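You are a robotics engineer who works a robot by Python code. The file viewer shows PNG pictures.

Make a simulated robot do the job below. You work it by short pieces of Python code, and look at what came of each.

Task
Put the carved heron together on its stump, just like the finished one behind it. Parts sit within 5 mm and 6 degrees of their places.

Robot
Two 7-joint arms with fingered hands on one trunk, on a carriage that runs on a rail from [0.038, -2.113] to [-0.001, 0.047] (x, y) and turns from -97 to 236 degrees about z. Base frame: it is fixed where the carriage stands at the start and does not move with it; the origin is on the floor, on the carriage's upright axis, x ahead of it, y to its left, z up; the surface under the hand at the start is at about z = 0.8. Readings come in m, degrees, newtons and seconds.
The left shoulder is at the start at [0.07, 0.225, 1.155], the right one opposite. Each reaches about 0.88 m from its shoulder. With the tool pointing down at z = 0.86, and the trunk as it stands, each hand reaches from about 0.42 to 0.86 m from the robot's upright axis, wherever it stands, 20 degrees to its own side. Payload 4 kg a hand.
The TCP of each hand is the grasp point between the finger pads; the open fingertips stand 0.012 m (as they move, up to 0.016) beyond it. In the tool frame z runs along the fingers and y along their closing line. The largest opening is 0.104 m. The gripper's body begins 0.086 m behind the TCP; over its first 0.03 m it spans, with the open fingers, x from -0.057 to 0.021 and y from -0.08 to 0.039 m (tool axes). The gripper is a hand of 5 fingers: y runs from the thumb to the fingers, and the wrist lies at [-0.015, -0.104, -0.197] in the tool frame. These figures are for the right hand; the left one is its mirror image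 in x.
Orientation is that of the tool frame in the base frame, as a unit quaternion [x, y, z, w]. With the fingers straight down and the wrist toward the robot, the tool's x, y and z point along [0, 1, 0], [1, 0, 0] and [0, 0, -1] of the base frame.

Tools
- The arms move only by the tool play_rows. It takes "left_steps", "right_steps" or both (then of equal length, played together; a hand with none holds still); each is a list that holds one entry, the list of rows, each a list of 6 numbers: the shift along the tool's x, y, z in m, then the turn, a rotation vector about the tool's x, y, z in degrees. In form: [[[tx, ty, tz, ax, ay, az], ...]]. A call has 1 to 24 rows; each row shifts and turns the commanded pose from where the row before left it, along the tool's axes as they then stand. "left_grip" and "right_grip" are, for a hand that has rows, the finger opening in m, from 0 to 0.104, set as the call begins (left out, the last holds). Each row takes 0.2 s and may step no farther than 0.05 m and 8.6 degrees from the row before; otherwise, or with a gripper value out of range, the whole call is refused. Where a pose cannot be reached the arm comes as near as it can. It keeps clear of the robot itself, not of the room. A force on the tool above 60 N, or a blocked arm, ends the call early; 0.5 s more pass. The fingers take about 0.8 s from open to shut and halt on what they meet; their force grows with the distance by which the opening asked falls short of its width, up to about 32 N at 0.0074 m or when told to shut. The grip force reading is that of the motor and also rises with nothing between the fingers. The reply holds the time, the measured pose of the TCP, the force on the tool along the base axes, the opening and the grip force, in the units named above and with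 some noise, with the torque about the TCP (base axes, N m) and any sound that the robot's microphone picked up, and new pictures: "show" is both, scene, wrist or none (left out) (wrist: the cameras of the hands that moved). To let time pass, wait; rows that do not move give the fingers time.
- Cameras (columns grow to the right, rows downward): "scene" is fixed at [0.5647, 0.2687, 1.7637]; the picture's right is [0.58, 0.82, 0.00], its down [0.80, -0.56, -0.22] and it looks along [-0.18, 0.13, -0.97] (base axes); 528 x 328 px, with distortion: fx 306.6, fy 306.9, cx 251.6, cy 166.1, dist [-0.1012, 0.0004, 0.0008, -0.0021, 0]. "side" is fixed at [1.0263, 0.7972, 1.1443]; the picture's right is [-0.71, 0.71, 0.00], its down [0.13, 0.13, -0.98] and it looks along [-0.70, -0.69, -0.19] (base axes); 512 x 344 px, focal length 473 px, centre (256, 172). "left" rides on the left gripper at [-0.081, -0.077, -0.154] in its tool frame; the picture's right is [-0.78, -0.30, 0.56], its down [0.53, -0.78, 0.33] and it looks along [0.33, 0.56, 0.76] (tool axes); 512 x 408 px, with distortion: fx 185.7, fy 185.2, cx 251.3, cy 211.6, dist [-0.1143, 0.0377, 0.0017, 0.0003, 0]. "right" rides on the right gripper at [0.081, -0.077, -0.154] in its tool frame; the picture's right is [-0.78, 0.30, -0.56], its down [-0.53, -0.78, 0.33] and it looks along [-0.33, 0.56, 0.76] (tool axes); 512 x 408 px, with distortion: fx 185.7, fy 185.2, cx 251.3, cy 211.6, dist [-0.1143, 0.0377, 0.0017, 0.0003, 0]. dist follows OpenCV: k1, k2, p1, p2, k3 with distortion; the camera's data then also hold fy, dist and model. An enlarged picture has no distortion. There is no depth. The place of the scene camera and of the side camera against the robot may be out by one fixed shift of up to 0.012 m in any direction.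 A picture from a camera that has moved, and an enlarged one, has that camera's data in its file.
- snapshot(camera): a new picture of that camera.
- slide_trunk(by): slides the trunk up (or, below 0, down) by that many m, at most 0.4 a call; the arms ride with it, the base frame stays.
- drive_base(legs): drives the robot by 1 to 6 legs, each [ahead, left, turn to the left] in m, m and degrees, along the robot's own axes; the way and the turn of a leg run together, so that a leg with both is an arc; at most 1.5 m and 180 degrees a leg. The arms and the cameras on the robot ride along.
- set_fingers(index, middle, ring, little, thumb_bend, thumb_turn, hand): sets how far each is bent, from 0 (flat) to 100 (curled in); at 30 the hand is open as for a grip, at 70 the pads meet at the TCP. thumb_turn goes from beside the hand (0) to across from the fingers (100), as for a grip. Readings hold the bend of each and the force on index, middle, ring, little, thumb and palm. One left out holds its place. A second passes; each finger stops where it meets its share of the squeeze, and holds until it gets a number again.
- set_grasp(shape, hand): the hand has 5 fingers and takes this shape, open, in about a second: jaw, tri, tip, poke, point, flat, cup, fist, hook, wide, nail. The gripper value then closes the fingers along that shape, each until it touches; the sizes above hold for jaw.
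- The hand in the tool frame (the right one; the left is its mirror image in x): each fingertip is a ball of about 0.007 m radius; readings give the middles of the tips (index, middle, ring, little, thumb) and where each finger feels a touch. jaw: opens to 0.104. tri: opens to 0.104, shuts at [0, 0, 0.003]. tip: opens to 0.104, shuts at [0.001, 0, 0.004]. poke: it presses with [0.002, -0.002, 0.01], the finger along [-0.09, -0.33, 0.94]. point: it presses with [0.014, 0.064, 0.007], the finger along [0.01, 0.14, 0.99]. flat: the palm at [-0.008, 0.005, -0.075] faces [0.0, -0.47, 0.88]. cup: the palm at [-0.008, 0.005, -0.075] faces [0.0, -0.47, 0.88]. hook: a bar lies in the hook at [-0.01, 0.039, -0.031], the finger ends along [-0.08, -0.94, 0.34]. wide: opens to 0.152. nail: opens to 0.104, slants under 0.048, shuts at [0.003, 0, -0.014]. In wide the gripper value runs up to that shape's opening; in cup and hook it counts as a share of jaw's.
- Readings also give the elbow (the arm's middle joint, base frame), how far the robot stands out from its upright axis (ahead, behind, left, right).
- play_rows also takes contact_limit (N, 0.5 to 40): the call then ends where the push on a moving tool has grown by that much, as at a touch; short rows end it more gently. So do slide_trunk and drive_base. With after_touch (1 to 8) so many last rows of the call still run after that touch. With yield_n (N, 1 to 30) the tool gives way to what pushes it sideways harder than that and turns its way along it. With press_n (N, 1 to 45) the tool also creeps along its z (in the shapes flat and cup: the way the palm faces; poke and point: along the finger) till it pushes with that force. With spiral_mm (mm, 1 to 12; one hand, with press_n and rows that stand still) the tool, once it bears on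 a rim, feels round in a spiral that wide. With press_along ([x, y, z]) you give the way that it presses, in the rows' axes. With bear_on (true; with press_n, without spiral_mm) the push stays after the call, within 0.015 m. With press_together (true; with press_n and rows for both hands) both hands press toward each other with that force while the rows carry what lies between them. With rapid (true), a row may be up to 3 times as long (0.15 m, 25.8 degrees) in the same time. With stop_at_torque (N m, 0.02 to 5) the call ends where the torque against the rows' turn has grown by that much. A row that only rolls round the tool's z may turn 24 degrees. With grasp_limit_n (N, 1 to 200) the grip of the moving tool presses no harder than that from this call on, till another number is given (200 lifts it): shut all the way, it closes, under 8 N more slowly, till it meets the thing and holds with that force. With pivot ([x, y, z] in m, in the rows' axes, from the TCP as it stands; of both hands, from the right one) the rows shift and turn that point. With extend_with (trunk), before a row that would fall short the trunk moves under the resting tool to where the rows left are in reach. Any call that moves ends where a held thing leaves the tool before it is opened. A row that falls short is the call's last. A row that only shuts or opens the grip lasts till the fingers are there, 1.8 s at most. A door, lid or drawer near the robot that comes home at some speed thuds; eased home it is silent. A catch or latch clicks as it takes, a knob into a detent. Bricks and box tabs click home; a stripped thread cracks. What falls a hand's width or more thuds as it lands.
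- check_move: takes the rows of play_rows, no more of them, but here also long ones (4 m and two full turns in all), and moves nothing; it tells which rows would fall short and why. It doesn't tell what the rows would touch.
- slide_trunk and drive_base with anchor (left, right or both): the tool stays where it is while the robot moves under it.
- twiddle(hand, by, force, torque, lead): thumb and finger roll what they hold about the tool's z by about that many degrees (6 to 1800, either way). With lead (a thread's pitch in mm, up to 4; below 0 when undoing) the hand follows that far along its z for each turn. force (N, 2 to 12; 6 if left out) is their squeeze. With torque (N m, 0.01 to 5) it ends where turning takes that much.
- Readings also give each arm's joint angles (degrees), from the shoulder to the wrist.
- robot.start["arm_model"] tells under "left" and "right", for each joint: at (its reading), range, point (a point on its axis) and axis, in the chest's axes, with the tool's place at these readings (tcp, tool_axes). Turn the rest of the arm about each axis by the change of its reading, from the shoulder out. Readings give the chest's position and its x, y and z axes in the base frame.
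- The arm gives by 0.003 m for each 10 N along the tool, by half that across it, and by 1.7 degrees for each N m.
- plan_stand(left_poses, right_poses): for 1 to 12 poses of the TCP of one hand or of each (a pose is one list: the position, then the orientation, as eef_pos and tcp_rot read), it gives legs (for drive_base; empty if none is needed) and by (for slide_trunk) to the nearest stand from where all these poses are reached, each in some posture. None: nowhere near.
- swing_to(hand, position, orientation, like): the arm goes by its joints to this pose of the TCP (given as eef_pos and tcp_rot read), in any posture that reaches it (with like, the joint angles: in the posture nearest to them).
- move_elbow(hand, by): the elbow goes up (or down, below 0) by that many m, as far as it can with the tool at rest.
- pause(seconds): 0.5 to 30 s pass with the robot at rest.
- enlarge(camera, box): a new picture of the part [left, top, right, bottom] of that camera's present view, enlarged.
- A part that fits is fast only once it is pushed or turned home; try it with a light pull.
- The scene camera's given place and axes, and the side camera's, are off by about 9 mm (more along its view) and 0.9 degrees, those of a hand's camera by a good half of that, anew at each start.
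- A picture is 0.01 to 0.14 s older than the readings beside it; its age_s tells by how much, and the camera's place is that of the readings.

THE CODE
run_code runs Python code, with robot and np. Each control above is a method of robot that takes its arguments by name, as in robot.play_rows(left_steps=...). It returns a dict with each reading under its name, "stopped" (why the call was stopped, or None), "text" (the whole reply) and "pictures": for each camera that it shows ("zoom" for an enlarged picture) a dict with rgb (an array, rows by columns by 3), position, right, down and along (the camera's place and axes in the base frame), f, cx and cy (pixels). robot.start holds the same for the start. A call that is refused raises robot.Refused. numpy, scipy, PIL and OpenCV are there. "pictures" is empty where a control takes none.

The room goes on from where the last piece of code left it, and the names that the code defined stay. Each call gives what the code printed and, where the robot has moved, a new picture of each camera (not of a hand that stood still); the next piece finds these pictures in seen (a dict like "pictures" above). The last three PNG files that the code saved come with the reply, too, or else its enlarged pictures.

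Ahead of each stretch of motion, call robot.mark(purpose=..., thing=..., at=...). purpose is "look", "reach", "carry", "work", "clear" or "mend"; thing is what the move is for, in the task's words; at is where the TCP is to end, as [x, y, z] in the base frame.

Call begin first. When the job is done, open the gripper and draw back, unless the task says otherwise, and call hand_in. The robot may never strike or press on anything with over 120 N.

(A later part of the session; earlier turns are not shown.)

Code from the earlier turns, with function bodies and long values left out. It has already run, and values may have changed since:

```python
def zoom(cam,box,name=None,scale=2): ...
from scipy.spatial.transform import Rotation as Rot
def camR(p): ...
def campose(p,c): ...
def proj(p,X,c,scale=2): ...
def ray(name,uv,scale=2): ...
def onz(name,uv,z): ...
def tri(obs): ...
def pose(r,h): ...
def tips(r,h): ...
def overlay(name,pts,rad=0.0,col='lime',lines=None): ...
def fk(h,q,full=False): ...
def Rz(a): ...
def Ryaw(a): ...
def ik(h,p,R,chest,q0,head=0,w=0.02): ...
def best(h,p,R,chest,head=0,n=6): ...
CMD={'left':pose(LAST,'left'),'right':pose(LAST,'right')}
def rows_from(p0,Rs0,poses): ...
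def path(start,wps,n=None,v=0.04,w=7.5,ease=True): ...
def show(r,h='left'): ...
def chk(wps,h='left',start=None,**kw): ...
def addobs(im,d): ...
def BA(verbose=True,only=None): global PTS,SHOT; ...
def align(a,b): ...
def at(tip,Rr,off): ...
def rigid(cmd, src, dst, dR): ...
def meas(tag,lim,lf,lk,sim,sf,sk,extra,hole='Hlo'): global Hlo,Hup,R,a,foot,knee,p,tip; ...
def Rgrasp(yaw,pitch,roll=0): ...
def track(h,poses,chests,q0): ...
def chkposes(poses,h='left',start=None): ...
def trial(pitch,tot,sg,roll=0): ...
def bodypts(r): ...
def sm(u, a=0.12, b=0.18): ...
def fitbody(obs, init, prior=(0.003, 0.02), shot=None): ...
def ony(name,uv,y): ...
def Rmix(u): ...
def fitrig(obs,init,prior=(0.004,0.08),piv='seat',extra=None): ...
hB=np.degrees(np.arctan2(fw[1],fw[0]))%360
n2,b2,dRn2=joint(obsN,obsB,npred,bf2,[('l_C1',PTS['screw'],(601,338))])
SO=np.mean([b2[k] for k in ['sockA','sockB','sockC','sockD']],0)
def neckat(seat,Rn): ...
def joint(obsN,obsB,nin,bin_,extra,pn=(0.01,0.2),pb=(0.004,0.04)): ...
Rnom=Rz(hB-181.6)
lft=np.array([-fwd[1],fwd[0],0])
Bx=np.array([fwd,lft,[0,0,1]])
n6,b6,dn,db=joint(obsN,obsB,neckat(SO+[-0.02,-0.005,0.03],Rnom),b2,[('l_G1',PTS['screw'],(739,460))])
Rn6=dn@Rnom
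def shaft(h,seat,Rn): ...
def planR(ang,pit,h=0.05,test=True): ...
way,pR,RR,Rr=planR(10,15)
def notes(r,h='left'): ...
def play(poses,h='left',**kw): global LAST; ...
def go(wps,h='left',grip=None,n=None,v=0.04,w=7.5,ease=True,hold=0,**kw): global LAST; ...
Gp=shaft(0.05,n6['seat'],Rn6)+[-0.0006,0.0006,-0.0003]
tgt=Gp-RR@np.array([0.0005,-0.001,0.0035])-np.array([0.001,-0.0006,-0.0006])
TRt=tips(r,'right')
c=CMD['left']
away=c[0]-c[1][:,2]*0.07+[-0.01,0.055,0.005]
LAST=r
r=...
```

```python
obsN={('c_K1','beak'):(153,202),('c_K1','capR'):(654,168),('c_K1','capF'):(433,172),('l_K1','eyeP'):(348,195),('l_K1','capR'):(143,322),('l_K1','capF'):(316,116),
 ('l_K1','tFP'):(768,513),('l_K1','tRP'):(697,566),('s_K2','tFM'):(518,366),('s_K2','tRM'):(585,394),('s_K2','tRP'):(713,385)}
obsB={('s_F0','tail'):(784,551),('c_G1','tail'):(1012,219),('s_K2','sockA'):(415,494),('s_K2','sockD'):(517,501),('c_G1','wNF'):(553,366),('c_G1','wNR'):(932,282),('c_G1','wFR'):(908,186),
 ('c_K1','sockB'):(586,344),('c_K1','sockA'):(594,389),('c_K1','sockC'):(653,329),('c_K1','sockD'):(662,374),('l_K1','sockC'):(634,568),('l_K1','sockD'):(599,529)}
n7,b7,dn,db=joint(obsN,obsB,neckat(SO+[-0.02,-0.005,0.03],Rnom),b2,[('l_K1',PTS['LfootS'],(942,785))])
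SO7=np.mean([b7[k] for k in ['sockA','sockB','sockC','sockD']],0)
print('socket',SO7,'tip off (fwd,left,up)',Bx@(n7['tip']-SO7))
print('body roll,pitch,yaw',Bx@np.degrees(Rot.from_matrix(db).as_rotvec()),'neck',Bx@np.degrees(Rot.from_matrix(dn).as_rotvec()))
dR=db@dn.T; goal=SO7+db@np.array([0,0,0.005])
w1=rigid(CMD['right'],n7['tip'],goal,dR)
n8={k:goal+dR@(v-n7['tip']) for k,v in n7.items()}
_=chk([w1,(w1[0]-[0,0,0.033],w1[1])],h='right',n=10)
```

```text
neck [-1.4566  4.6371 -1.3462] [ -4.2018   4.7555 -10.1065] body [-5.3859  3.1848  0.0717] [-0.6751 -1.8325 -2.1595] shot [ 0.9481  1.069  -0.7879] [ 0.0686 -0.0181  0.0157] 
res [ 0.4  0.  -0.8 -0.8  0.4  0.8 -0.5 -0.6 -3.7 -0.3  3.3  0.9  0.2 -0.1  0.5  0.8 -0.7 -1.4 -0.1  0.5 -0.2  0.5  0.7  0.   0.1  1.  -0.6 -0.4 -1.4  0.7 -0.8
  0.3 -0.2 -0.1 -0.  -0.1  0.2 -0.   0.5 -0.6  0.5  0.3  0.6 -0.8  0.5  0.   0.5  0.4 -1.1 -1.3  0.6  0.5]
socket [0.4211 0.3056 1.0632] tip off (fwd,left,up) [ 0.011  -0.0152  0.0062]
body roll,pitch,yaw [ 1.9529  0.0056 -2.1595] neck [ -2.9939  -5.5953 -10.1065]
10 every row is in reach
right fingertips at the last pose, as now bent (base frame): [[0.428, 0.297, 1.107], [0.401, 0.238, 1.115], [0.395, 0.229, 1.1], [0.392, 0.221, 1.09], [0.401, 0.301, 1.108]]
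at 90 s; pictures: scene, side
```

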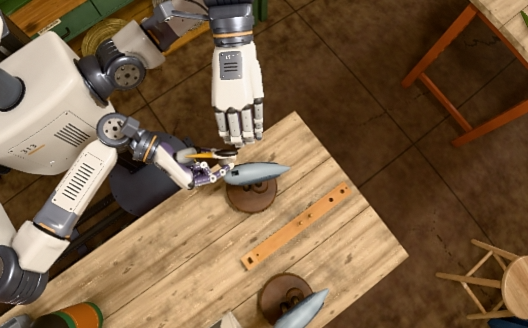

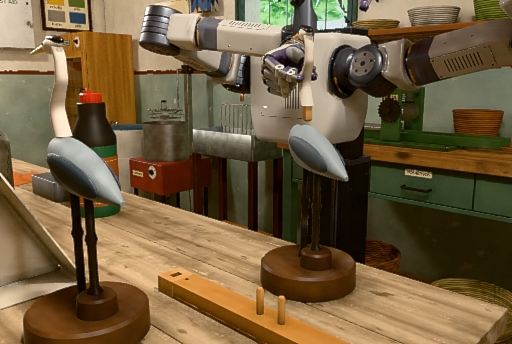

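```python
robot.mark(purpose='carry',thing='neck',at=[float(x) for x in w1[0]-[0,0,0.028]])
r=go([w1],h='right',n=4,hold=1)
sk=[b7[k] for k in ['sockA','sockB','sockC','sockD']]
zoom('side',[262,10,352,135],'s_L1'); zoom('right',[160,180,300,290],'r_L1')
zoom('side',[277,100,327,135],'s_L2'); overlay('s_L2',list(n8.values())+sk)
zoom('left',[262,195,345,265],'l_L1'); overlay('l_L1',list(n8.values())+sk)
zoom('scene',[185,145,255,195],'c_L1'); overlay('c_L1',list(n8.values())+sk)
```

```text
t 91.4 stopped None pos [0.4124 0.2951 1.1405] rot err vs cmd [ 0.26  0.16 -0.25] cmd [0.4141 0.2956 1.1411]
  F [-0.7, -0.1, 0.9] T [0.01, -0.03, 0.01] gap 0.0113 gf 12.4 ff [11.1, 0.0, 0.0, 0.0, 11.0, 0.0]
  q [104.0, -6.4, -94.3, 111.2, -157.3, 72.9, 1.6] elbow [0.3923, -0.1663, 1.236] chest [-0.0001, -0.0007, 1.1558]
["right joints allow a turn about the tool's z of: [270.0, -10.0]", 'trunk travel left (down, up): [-0.651, 0.289]'] [[0.0004, 0.0127, 0.0045], [-0.0087, -0.0016, -0.0591], [-0.025, -0.0047, -0.0647], [-0.0379, -0.0058, -0.0698], [-0.0006, -0.0138, 0.0025]] [[0.0013, 0.0081, 0.0022], None, None, None, [0.0003, -0.0082, 0.0033]]
at 91 s; pictures: scene, right, side, s_L2.png, l_L1.png, c_L1.png
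```

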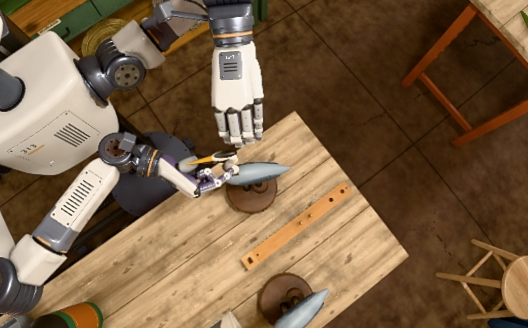

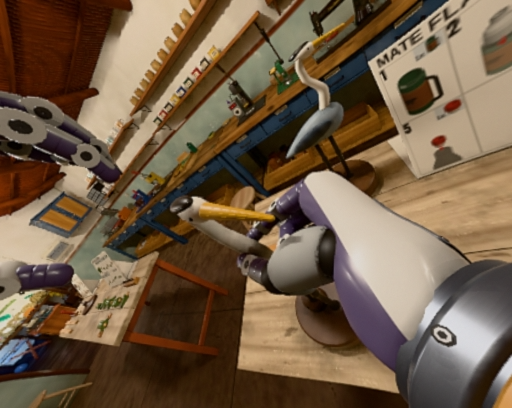

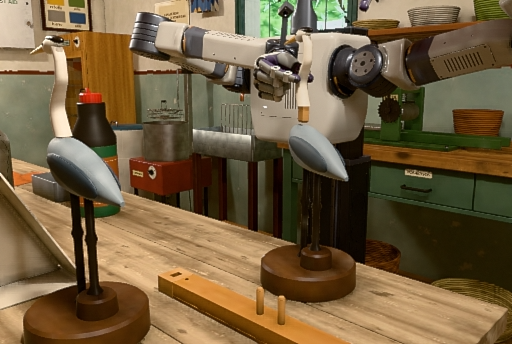

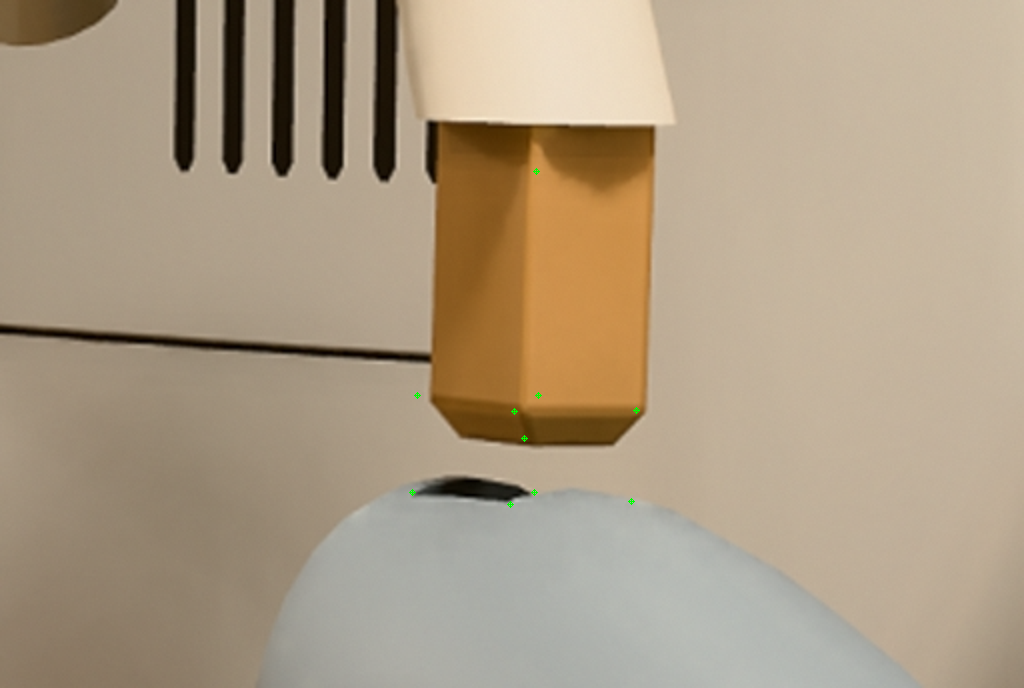

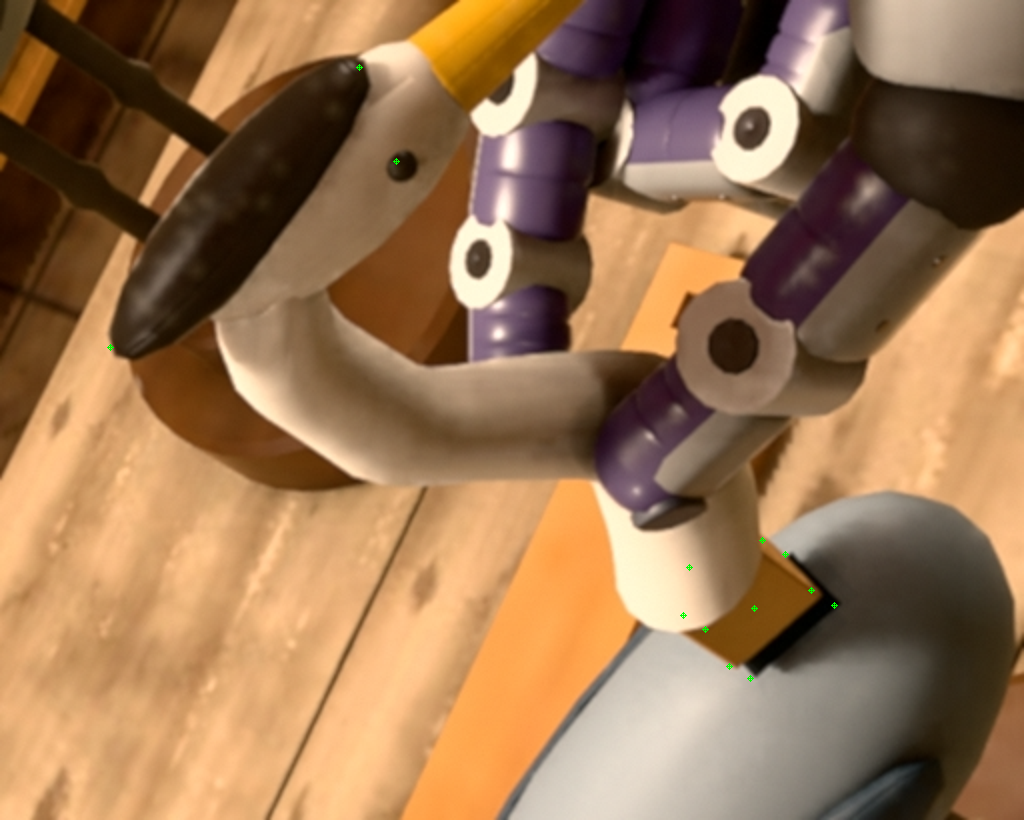

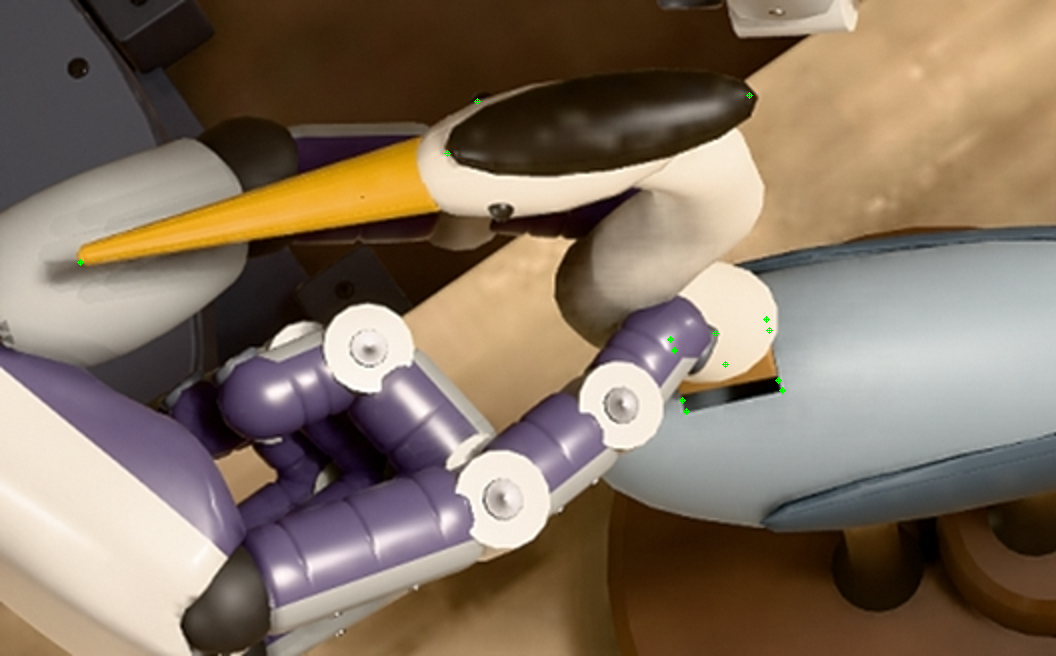

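```python
c=CMD['right']; dn_=db@np.array([0,0,-1.]); d=lft*0.0009
r=go([(c[0]+d+dn_*0.003,c[1]),(c[0]+d+dn_*0.031,c[1])],h='right',n=12,ease=False,contact_limit=3)
zoom('side',[277,100,327,135],'s_M2')
zoom('left',[262,200,355,280],'l_M1')
zoom('scene',[185,145,255,195],'c_M1')
```

```text
t 94.4 stopped None pos [0.4147 0.2937 1.1106] rot err vs cmd [ 0.36  0.04 -0.24] cmd [0.4159 0.2949 1.1101]
  F [-0.5, 0.3, 1.2] T [-0.01, -0.06, 0.02] gap 0.0114 gf 11.9 ff [11.3, 0.0, 0.1, 0.0, 11.4, 0.1]
  q [97.3, -6.4, -94.9, 111.3, -162.9, 74.4, -0.6] elbow [0.4007, -0.169, 1.1929] chest [-0.0009, -0.0004, 1.1531]
["right joints allow a turn about the tool's z of: [210.0, 0.0]", 'trunk travel left (down, up): [-0.651, 0.289]'] [[0.0004, 0.0127, 0.0045], [-0.0087, -0.0016, -0.0591], [-0.025, -0.0047, -0.0647], [-0.0379, -0.0058, -0.0698], [0.0007, -0.0146, 0.0028]] [[0.0012, 0.008, 0.0023], None, None, None, [0.0018, -0.0075, 0.0047]]
at 94 s; pictures: scene, right, side, s_M2.png, l_M1.png, c_M1.png
```

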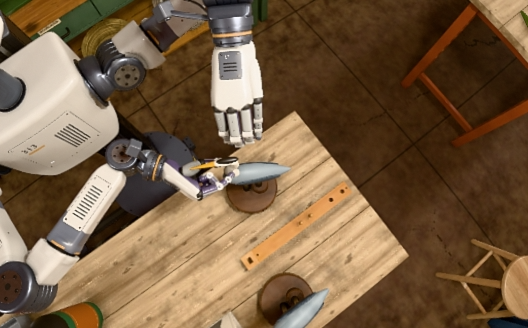

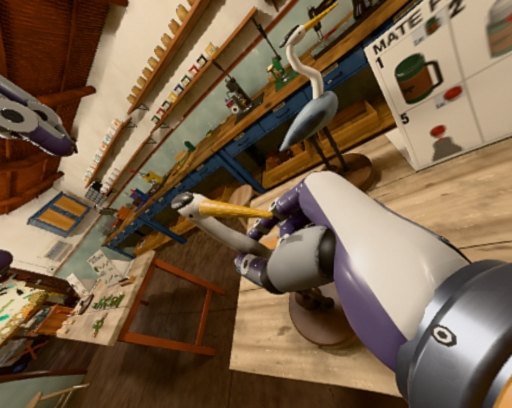

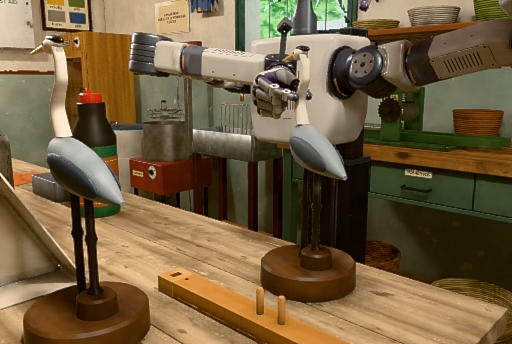

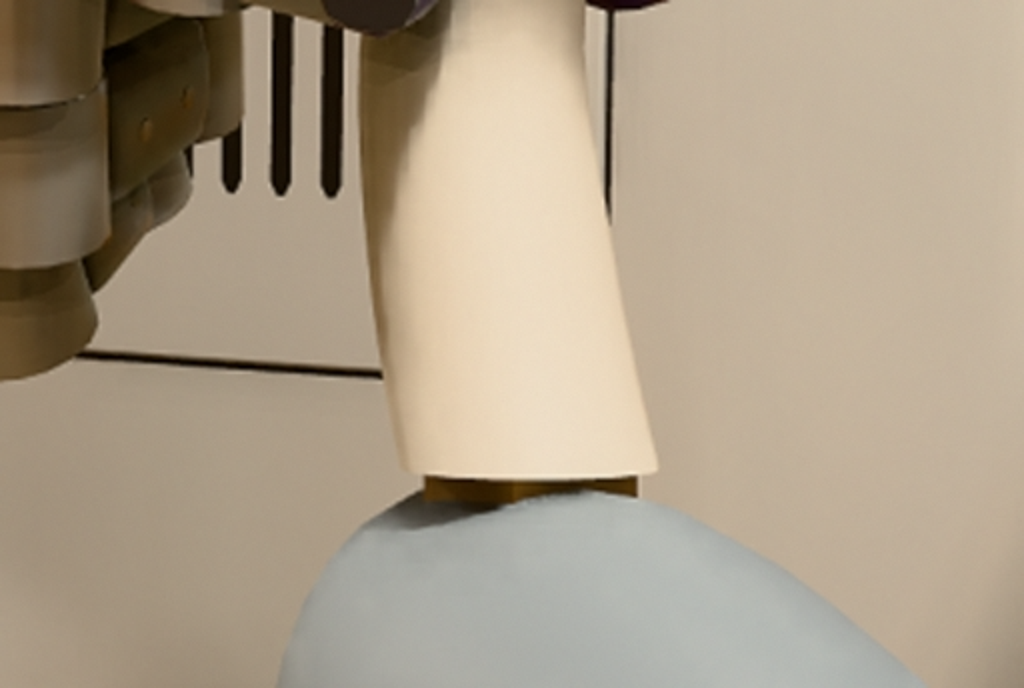

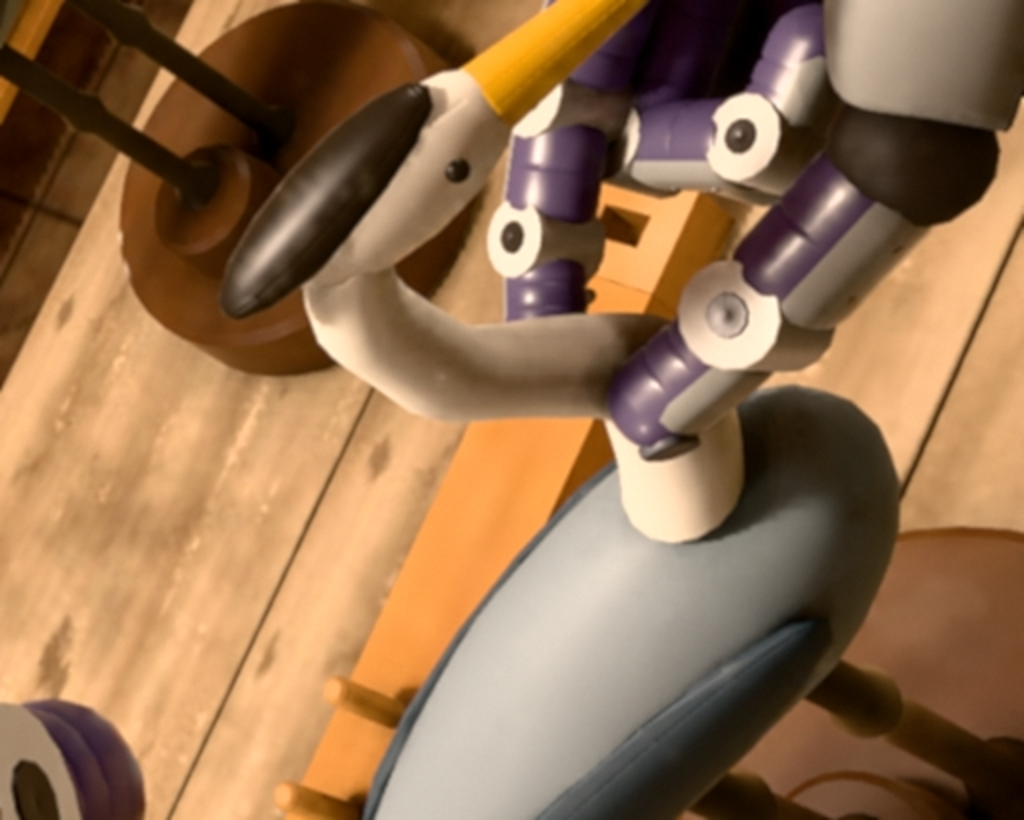

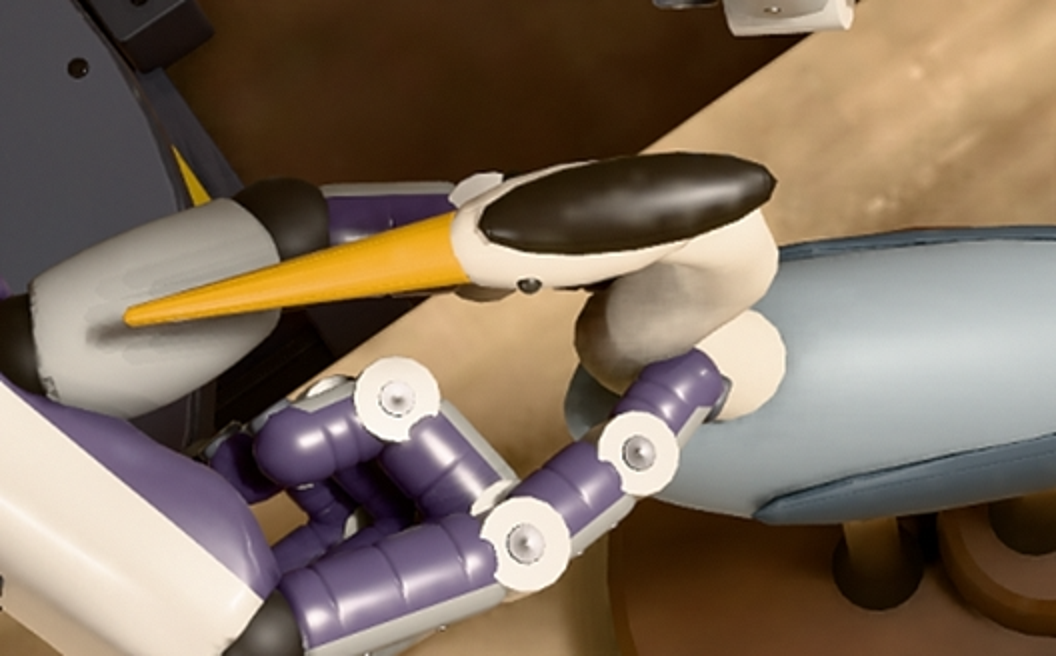

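```python
zoom('side',[265,115,365,195],'s_N0'); zoom('side',[275,35,325,70],'s_N3'); zoom('scene',[190,150,300,215],'c_N1')
t,d=ray('s_mhead',(170,402)); mb=t+d*(0.776-t[0])/d[0]; print('model beak (on its mid plane)',mb)
t,d=ray('s_mhead',(605,203)); print('model cap rear',t+d*(0.776-t[0])/d[0])
print('Hlo',PTS['Hlo'],'Hup',PTS['Hup'],'mtail',PTS['mtail'])
```

```text
model beak (on its mid plane) [0.776  0.1034 1.174 ]
model cap rear [0.776  0.212  1.1872]
Hlo [0.4325 0.3217 0.8398] Hup [0.446  0.3573 0.865 ] mtail [0.7741 0.3354 0.9997]
at 94 s; pictures: s_N0.png, s_N3.png, c_N1.png
```

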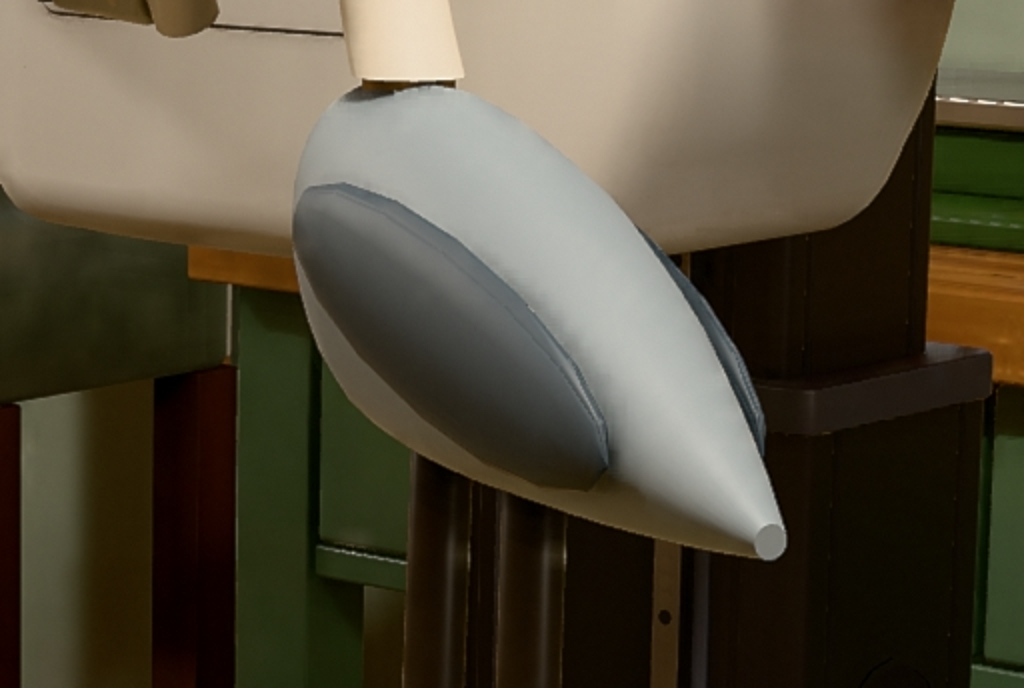

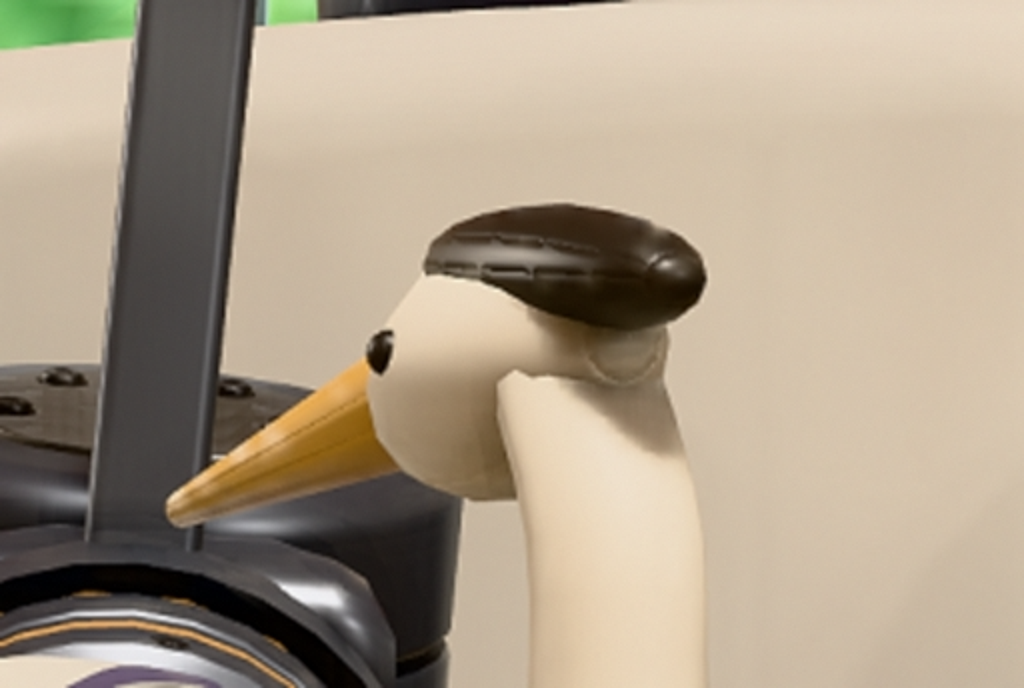

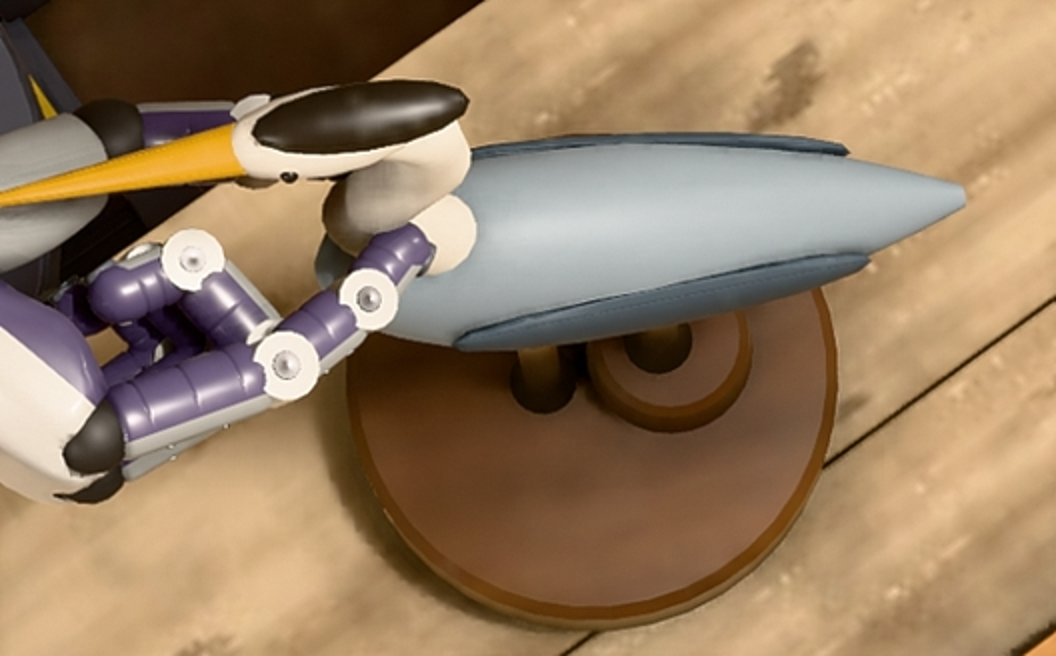

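```python
Hlo,Hup=PTS['Hlo'],PTS['Hup']; hS=np.degrees(np.arctan2(*(Hlo-Hup)[[1,0]]))%360
fw0=np.array([np.cos(np.radians(hS)),np.sin(np.radians(hS)),0]); B0=np.array([fw0,[-fw0[1],fw0[0],0],[0,0,1]])
# nominal body: level, holes over the stump's holes
Rb=Rz(hS-hB); cm=(b2['h1']+b2['h2'])/2; cm0=np.array([*((Hlo+Hup)/2)[:2],0.9945])
bN={k:cm0+Rb@(v-cm) for k,v in b2.items()}
SO0=np.mean([bN[k] for k in ['sockA','sockB','sockC','sockD']],0); nN=neckat(SO0+[0,0,-0.001],Rz(hS-181.6))
print(hS,SO0,'nominal beak',nN['beak'],'capR',nN['capR'])
def report(obsN,obsB):
    n,b,dn,db=joint(obsN,obsB,nN,bN,[],pn=(0.01,0.1),pb=(0.01,0.1))
    so=np.mean([b[k] for k in ['sockA','sockB','sockC','sockD']],0)
    print('body centre off mm (fwd,left,up)',np.round(B0@((b['wNF']+b['wFR'])/2-(bN['wNF']+bN['wFR'])/2)*1000,1),'socket',np.round(B0@(so-SO0)*1000,1),'tail',np.round(B0@(b['tail']-bN['tail'])*1000,1),'roll,pitch,yaw',np.round(B0@np.degrees(Rot.from_matrix(db).as_rotvec()),1))
    print('neck seat',np.round(B0@(n['seat']-nN['seat'])*1000,1),'head',np.round(B0@(n['capF']-nN['capF'])*1000,1),'beak',np.round(B0@(n['beak']-nN['beak'])*1000,1),'roll,pitch,yaw',np.round(B0@np.degrees(Rot.from_matrix(dn).as_rotvec()),1))
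    return n,b,dn,db
for nn in (nN,): nn['base']=nn['seat']+np.array([0,0,0.0043])
obsN={('c_M1','beak'):(126,316),('c_M1','capR'):(776,182),('c_M1','capF'):(480,226),('s_N3','beak'):(174,508),('s_N3','capR'):(678,272),('s_M2','base'):(529,470),('l_M1','eyeP'):(457,171)}
obsB={('s_N0','tail'):(769,542),('c_N1','tail'):(964,196),('c_N1','wNF'):(452,343),('c_N1','wNR'):(872,258),('c_N1','wFR'):(851,152),('s_M2','sockA'):(424,499)}
n9,b9,dn,db=report(obsN,obsB)
```

```text
249.24321597455042 [0.4263 0.3026 1.0634] nominal beak [0.3944 0.2221 1.1725] capR [0.4317 0.3169 1.1882]
neck [-6.4371  2.6057 -1.8007] [-0.4023  0.3837 -3.3342] body [-6.7149  2.7839 -0.9344] [ 0.3701 -1.8174 -3.6813] shot [-0.0706 -0.556   0.0312] [ 0.0727 -0.0103 -0.0203] 
res [ 0.4 -0.  -2.4 -0.5  1.2  1.2  0.9 -0.6  0.1 -0.7 -0.1  1.2 -0.  -0.2  1.3  0.1 -0.2  0.  -0.2 -0.3  0.1  1.2 -0.5  1.2  0.   0.4 -0.   1.2]
body centre off mm (fwd,left,up) [-0.5 -2.6  0.2] socket [-0.2 -7.3 -0.9] tail [-1.   3.5  1.7] roll,pitch,yaw [ 1.6  1.  -3.7]
neck seat [-0.2 -6.9 -1.8] head [-1.4 -8.1 -1.5] beak [ -1.4 -11.5  -1. ] roll,pitch,yaw [-0.2 -0.5 -3.3]
at 94 s; pictures: none, as the robot has not moved
```

```python
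c=CMD['right']
w=rigid(c,n9['seat'],n9['seat']+B0[1]*0.0072+[0,0,0.0008],Rz(3.0))
print(w[0]-c[0])
t=chk([w],h='right',n=4)['text']
if 'every row' not in t:
    w=(w[0],c[1]); t=chk([w],h='right',n=4)['text']
if 'every row' in t:
    robot.mark(purpose='work',thing='heron',at=[float(x) for x in w[0]])
    r=go([w],h='right',n=5,ease=False,contact_limit=4)
    zoom('side',[277,100,327,135],'s_O2'); zoom('left',[262,200,355,280],'l_O1'); zoom('scene',[185,145,255,195],'c_O2')
    zoom('side',[265,115,365,195],'s_O0'); zoom('side',[275,35,325,70],'s_O3'); zoom('scene',[185,150,300,215],'c_O1')
```

```text
[ 0.0073 -0.0027  0.0008]
4 every row is in reach
right fingertips at the last pose, as now bent (base frame): [[0.436, 0.294, 1.11], [0.413, 0.234, 1.118], [0.407, 0.224, 1.103], [0.404, 0.217, 1.093], [0.41, 0.297, 1.112]]
t 95.8 stopped None pos [0.4231 0.2919 1.1109] rot err vs cmd [ 0.29  0.07 -0.22] cmd [0.4232 0.2922 1.1109]
  F [0.0, -0.3, 0.4] T [-0.02, 0.02, 0.0] gap 0.0114 gf 12.1 ff [11.2, 0.1, 0.0, 0.0, 11.3, 0.0]
  q [97.1, -3.7, -95.1, 111.1, -163.2, 68.7, -2.1] elbow [0.407, -0.1802, 1.1952] chest [-0.0006, -0.0003, 1.1531]
["right joints allow a turn about the tool's z of: [260.0, 0.0]", 'trunk travel left (down, up): [-0.651, 0.289]'] [[0.0004, 0.0127, 0.0045], [-0.0087, -0.0016, -0.0591], [-0.025, -0.0047, -0.0647], [-0.0379, -0.0058, -0.0698], [0.0007, -0.0146, 0.0028]] [[0.0009, 0.0084, 0.0031], None, None, None, [0.0008, -0.0083, 0.0043]]
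at 96 s; pictures: scene, right, side, s_O0.png, s_O3.png, c_O1.png
```

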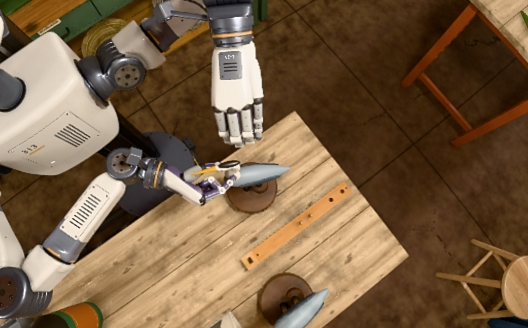

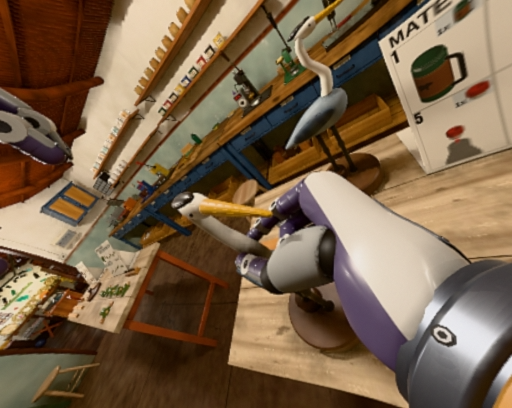

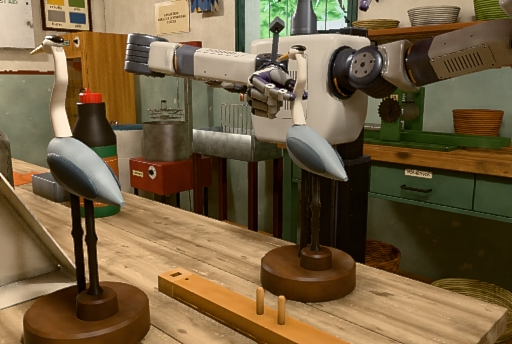

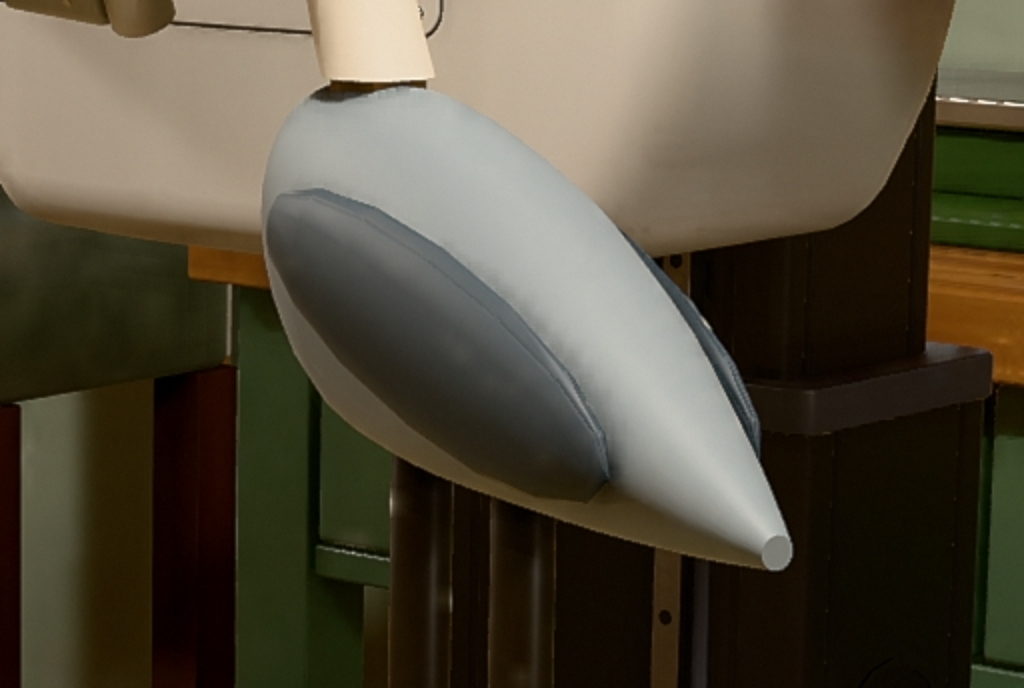

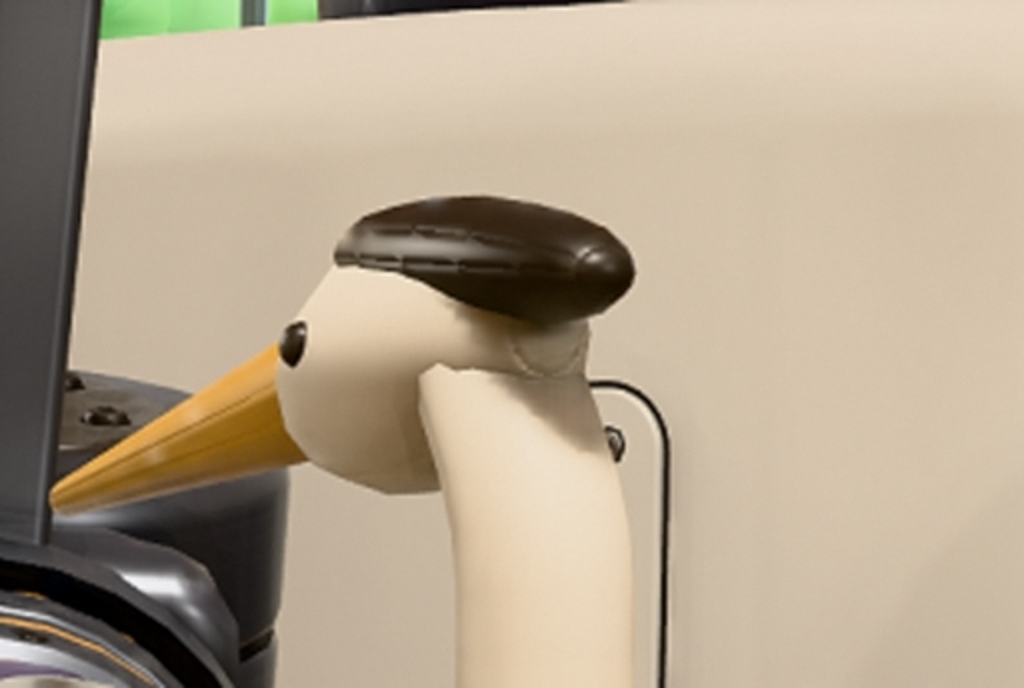

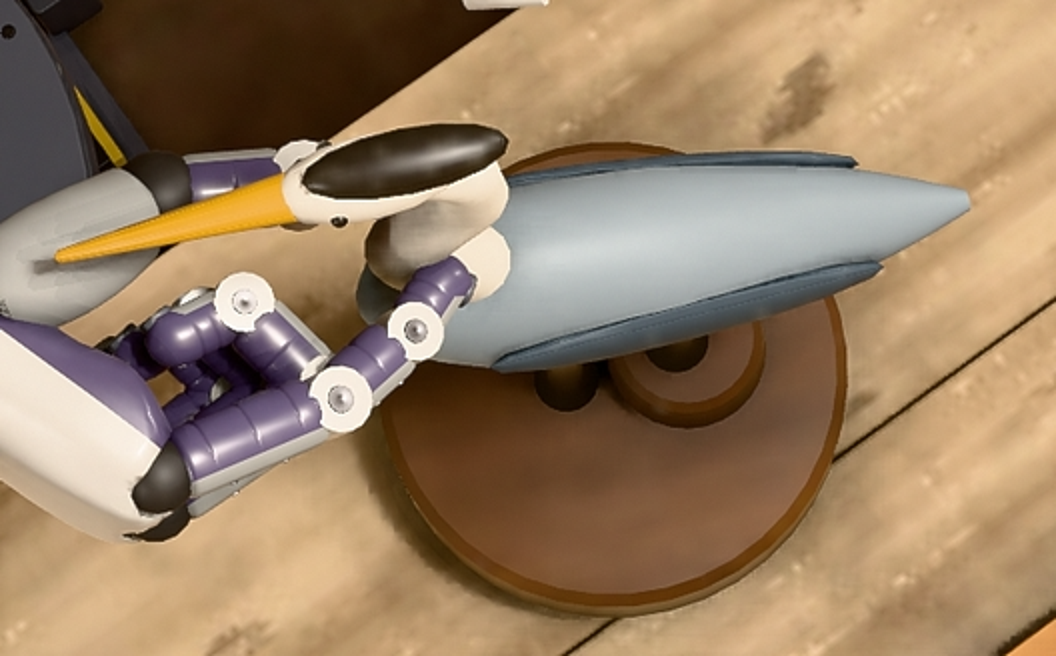

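```python
obsN={('c_O1','beak'):(56,258),('c_O1','capR'):(508,142),('c_O1','capF'):(303,180),('s_O3','beak'):(55,500),('s_O3','capR'):(603,265),('s_O0','base'):(382,78)}
obsB={('s_O0','tail'):(777,552),('c_O1','tail'):(967,199),('c_O1','wNF'):(491,366),('c_O1','wNR'):(882,266),('c_O1','wFR'):(859,164),('s_O0','sockA'):(328,92)}
n10,b10,dn,db=report(obsN,obsB)
c=CMD['right']; hz=c[1][:,2]*[1,1,0]; hz/=np.linalg.norm(hz)
print('beak in tool',c[1].T@(n10['beak']-c[0]))
out=[(c[0]-hz*0.06+[0,0,0.002],c[1]),(c[0]-hz*0.135+[0.01,0,0.006],c[1])]
_=chk(out,h='right',n=7)
```

```text
neck [-0.3925  1.2939 -1.5163] [-0.1332  1.3718 -0.2467] body [ 0.7707  0.7276 -0.7362] [ 0.4339  0.3601 -1.0373] shot [0. 0. 0.] [0. 0. 0.] 
res [ 0.4 -0.2 -1.9 -0.4  0.7  2.6  0.6 -0.4  0.4 -0.5 -0.1  0.6  0.4  0.1  0.   0.1 -0.7 -0.3  1.  -0.  -0.4  0.4 -0.2 -0.2 -0.2  0. ]
body centre off mm (fwd,left,up) [-1.1  1.1 -0.5] socket [-1.   0.5 -0.7] tail [-1.2  2.5 -0.1] roll,pitch,yaw [-0.5  0.3 -1. ]
neck seat [-1.1 -0.8 -1.5] head [-2.4  1.8 -1.2] beak [-2.3  1.2 -0.6] roll,pitch,yaw [-1.2 -0.6 -0.2]
beak in tool [ 0.0397 -0.021  -0.0843]
7 right hand would fall short: row 5 (row 5: joint 5 at its end (1 is at the shoulder); short by 0.005 m and 0.0 degrees; another posture of the arm reaches the last pose; with extend_with the robot looks for a place from which the rows are in reach)
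right fingertips at the last pose, as now bent (base frame): [[0.429, 0.16, 1.116], [0.406, 0.1, 1.124], [0.4, 0.09, 1.109], [0.397, 0.083, 1.099], [0.402, 0.163, 1.118]]
at 96 s; pictures: scene, side
```

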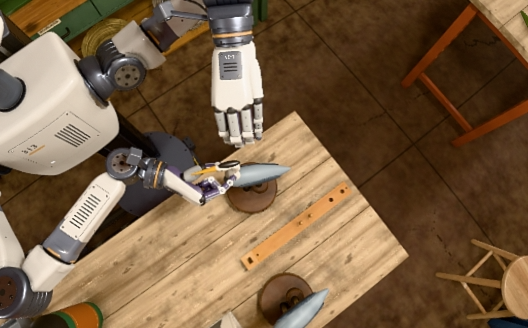

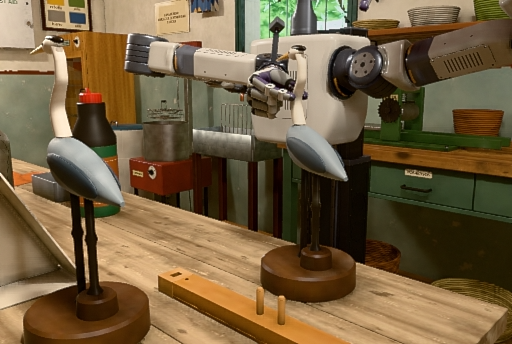

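```python
Rp=lambda a_: c[1]@Rot.from_euler('y',-a_,degrees=True).as_matrix()
out=[(c[0]-hz*0.055+[0,0,0.003],Rp(4)),(c[0]-hz*0.15+[0.01,0,0.015],Rp(16))]
_=chk(out,h='right',n=7)
robot.mark(purpose='clear',thing='neck',at=[float(x) for x in out[-1][0]])
r=robot.play_rows(right_steps=[[[0]*6]*2],right_grip=0.05); LAST=r; show(r,'right'); notes(r,'right')
zoom('side',[265,115,365,195],'s_P0'); zoom('side',[270,35,320,70],'s_P3'); zoom('scene',[185,150,300,215],'c_P1')
```

```text
7 every row is in reach
right fingertips at the last pose, as now bent (base frame): [[0.427, 0.145, 1.123], [0.406, 0.089, 1.148], [0.4, 0.076, 1.137], [0.397, 0.066, 1.129], [0.4, 0.148, 1.126]]
t 97.5 stopped None pos [0.4229 0.2921 1.1109] rot err vs cmd [ 0.29  0.07 -0.22] cmd [0.4232 0.2922 1.1109]
  F [0.7, 0.7, 0.2] T [0.03, 0.01, -0.02] gap 0.05 gf 0.1 ff [0.1, 0.0, 0.0, 0.0, 0.0, 0.1]
  q [97.1, -3.7, -95.1, 111.1, -163.2, 68.7, -2.1] elbow [0.407, -0.1802, 1.1952] chest [-0.0006, -0.0002, 1.1531]
["right joints allow a turn about the tool's z of: [260.0, 0.0]", 'trunk travel left (down, up): [-0.651, 0.289]'] [[0.0003, 0.0318, 0.0045], [-0.0076, -0.0038, -0.0472], [-0.0243, -0.0073, -0.0567], [-0.0368, -0.0073, -0.0621], [0.0004, -0.0332, 0.0026]] None
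at 98 s; pictures: scene, right, side, s_P0.png, s_P3.png, c_P1.png
```

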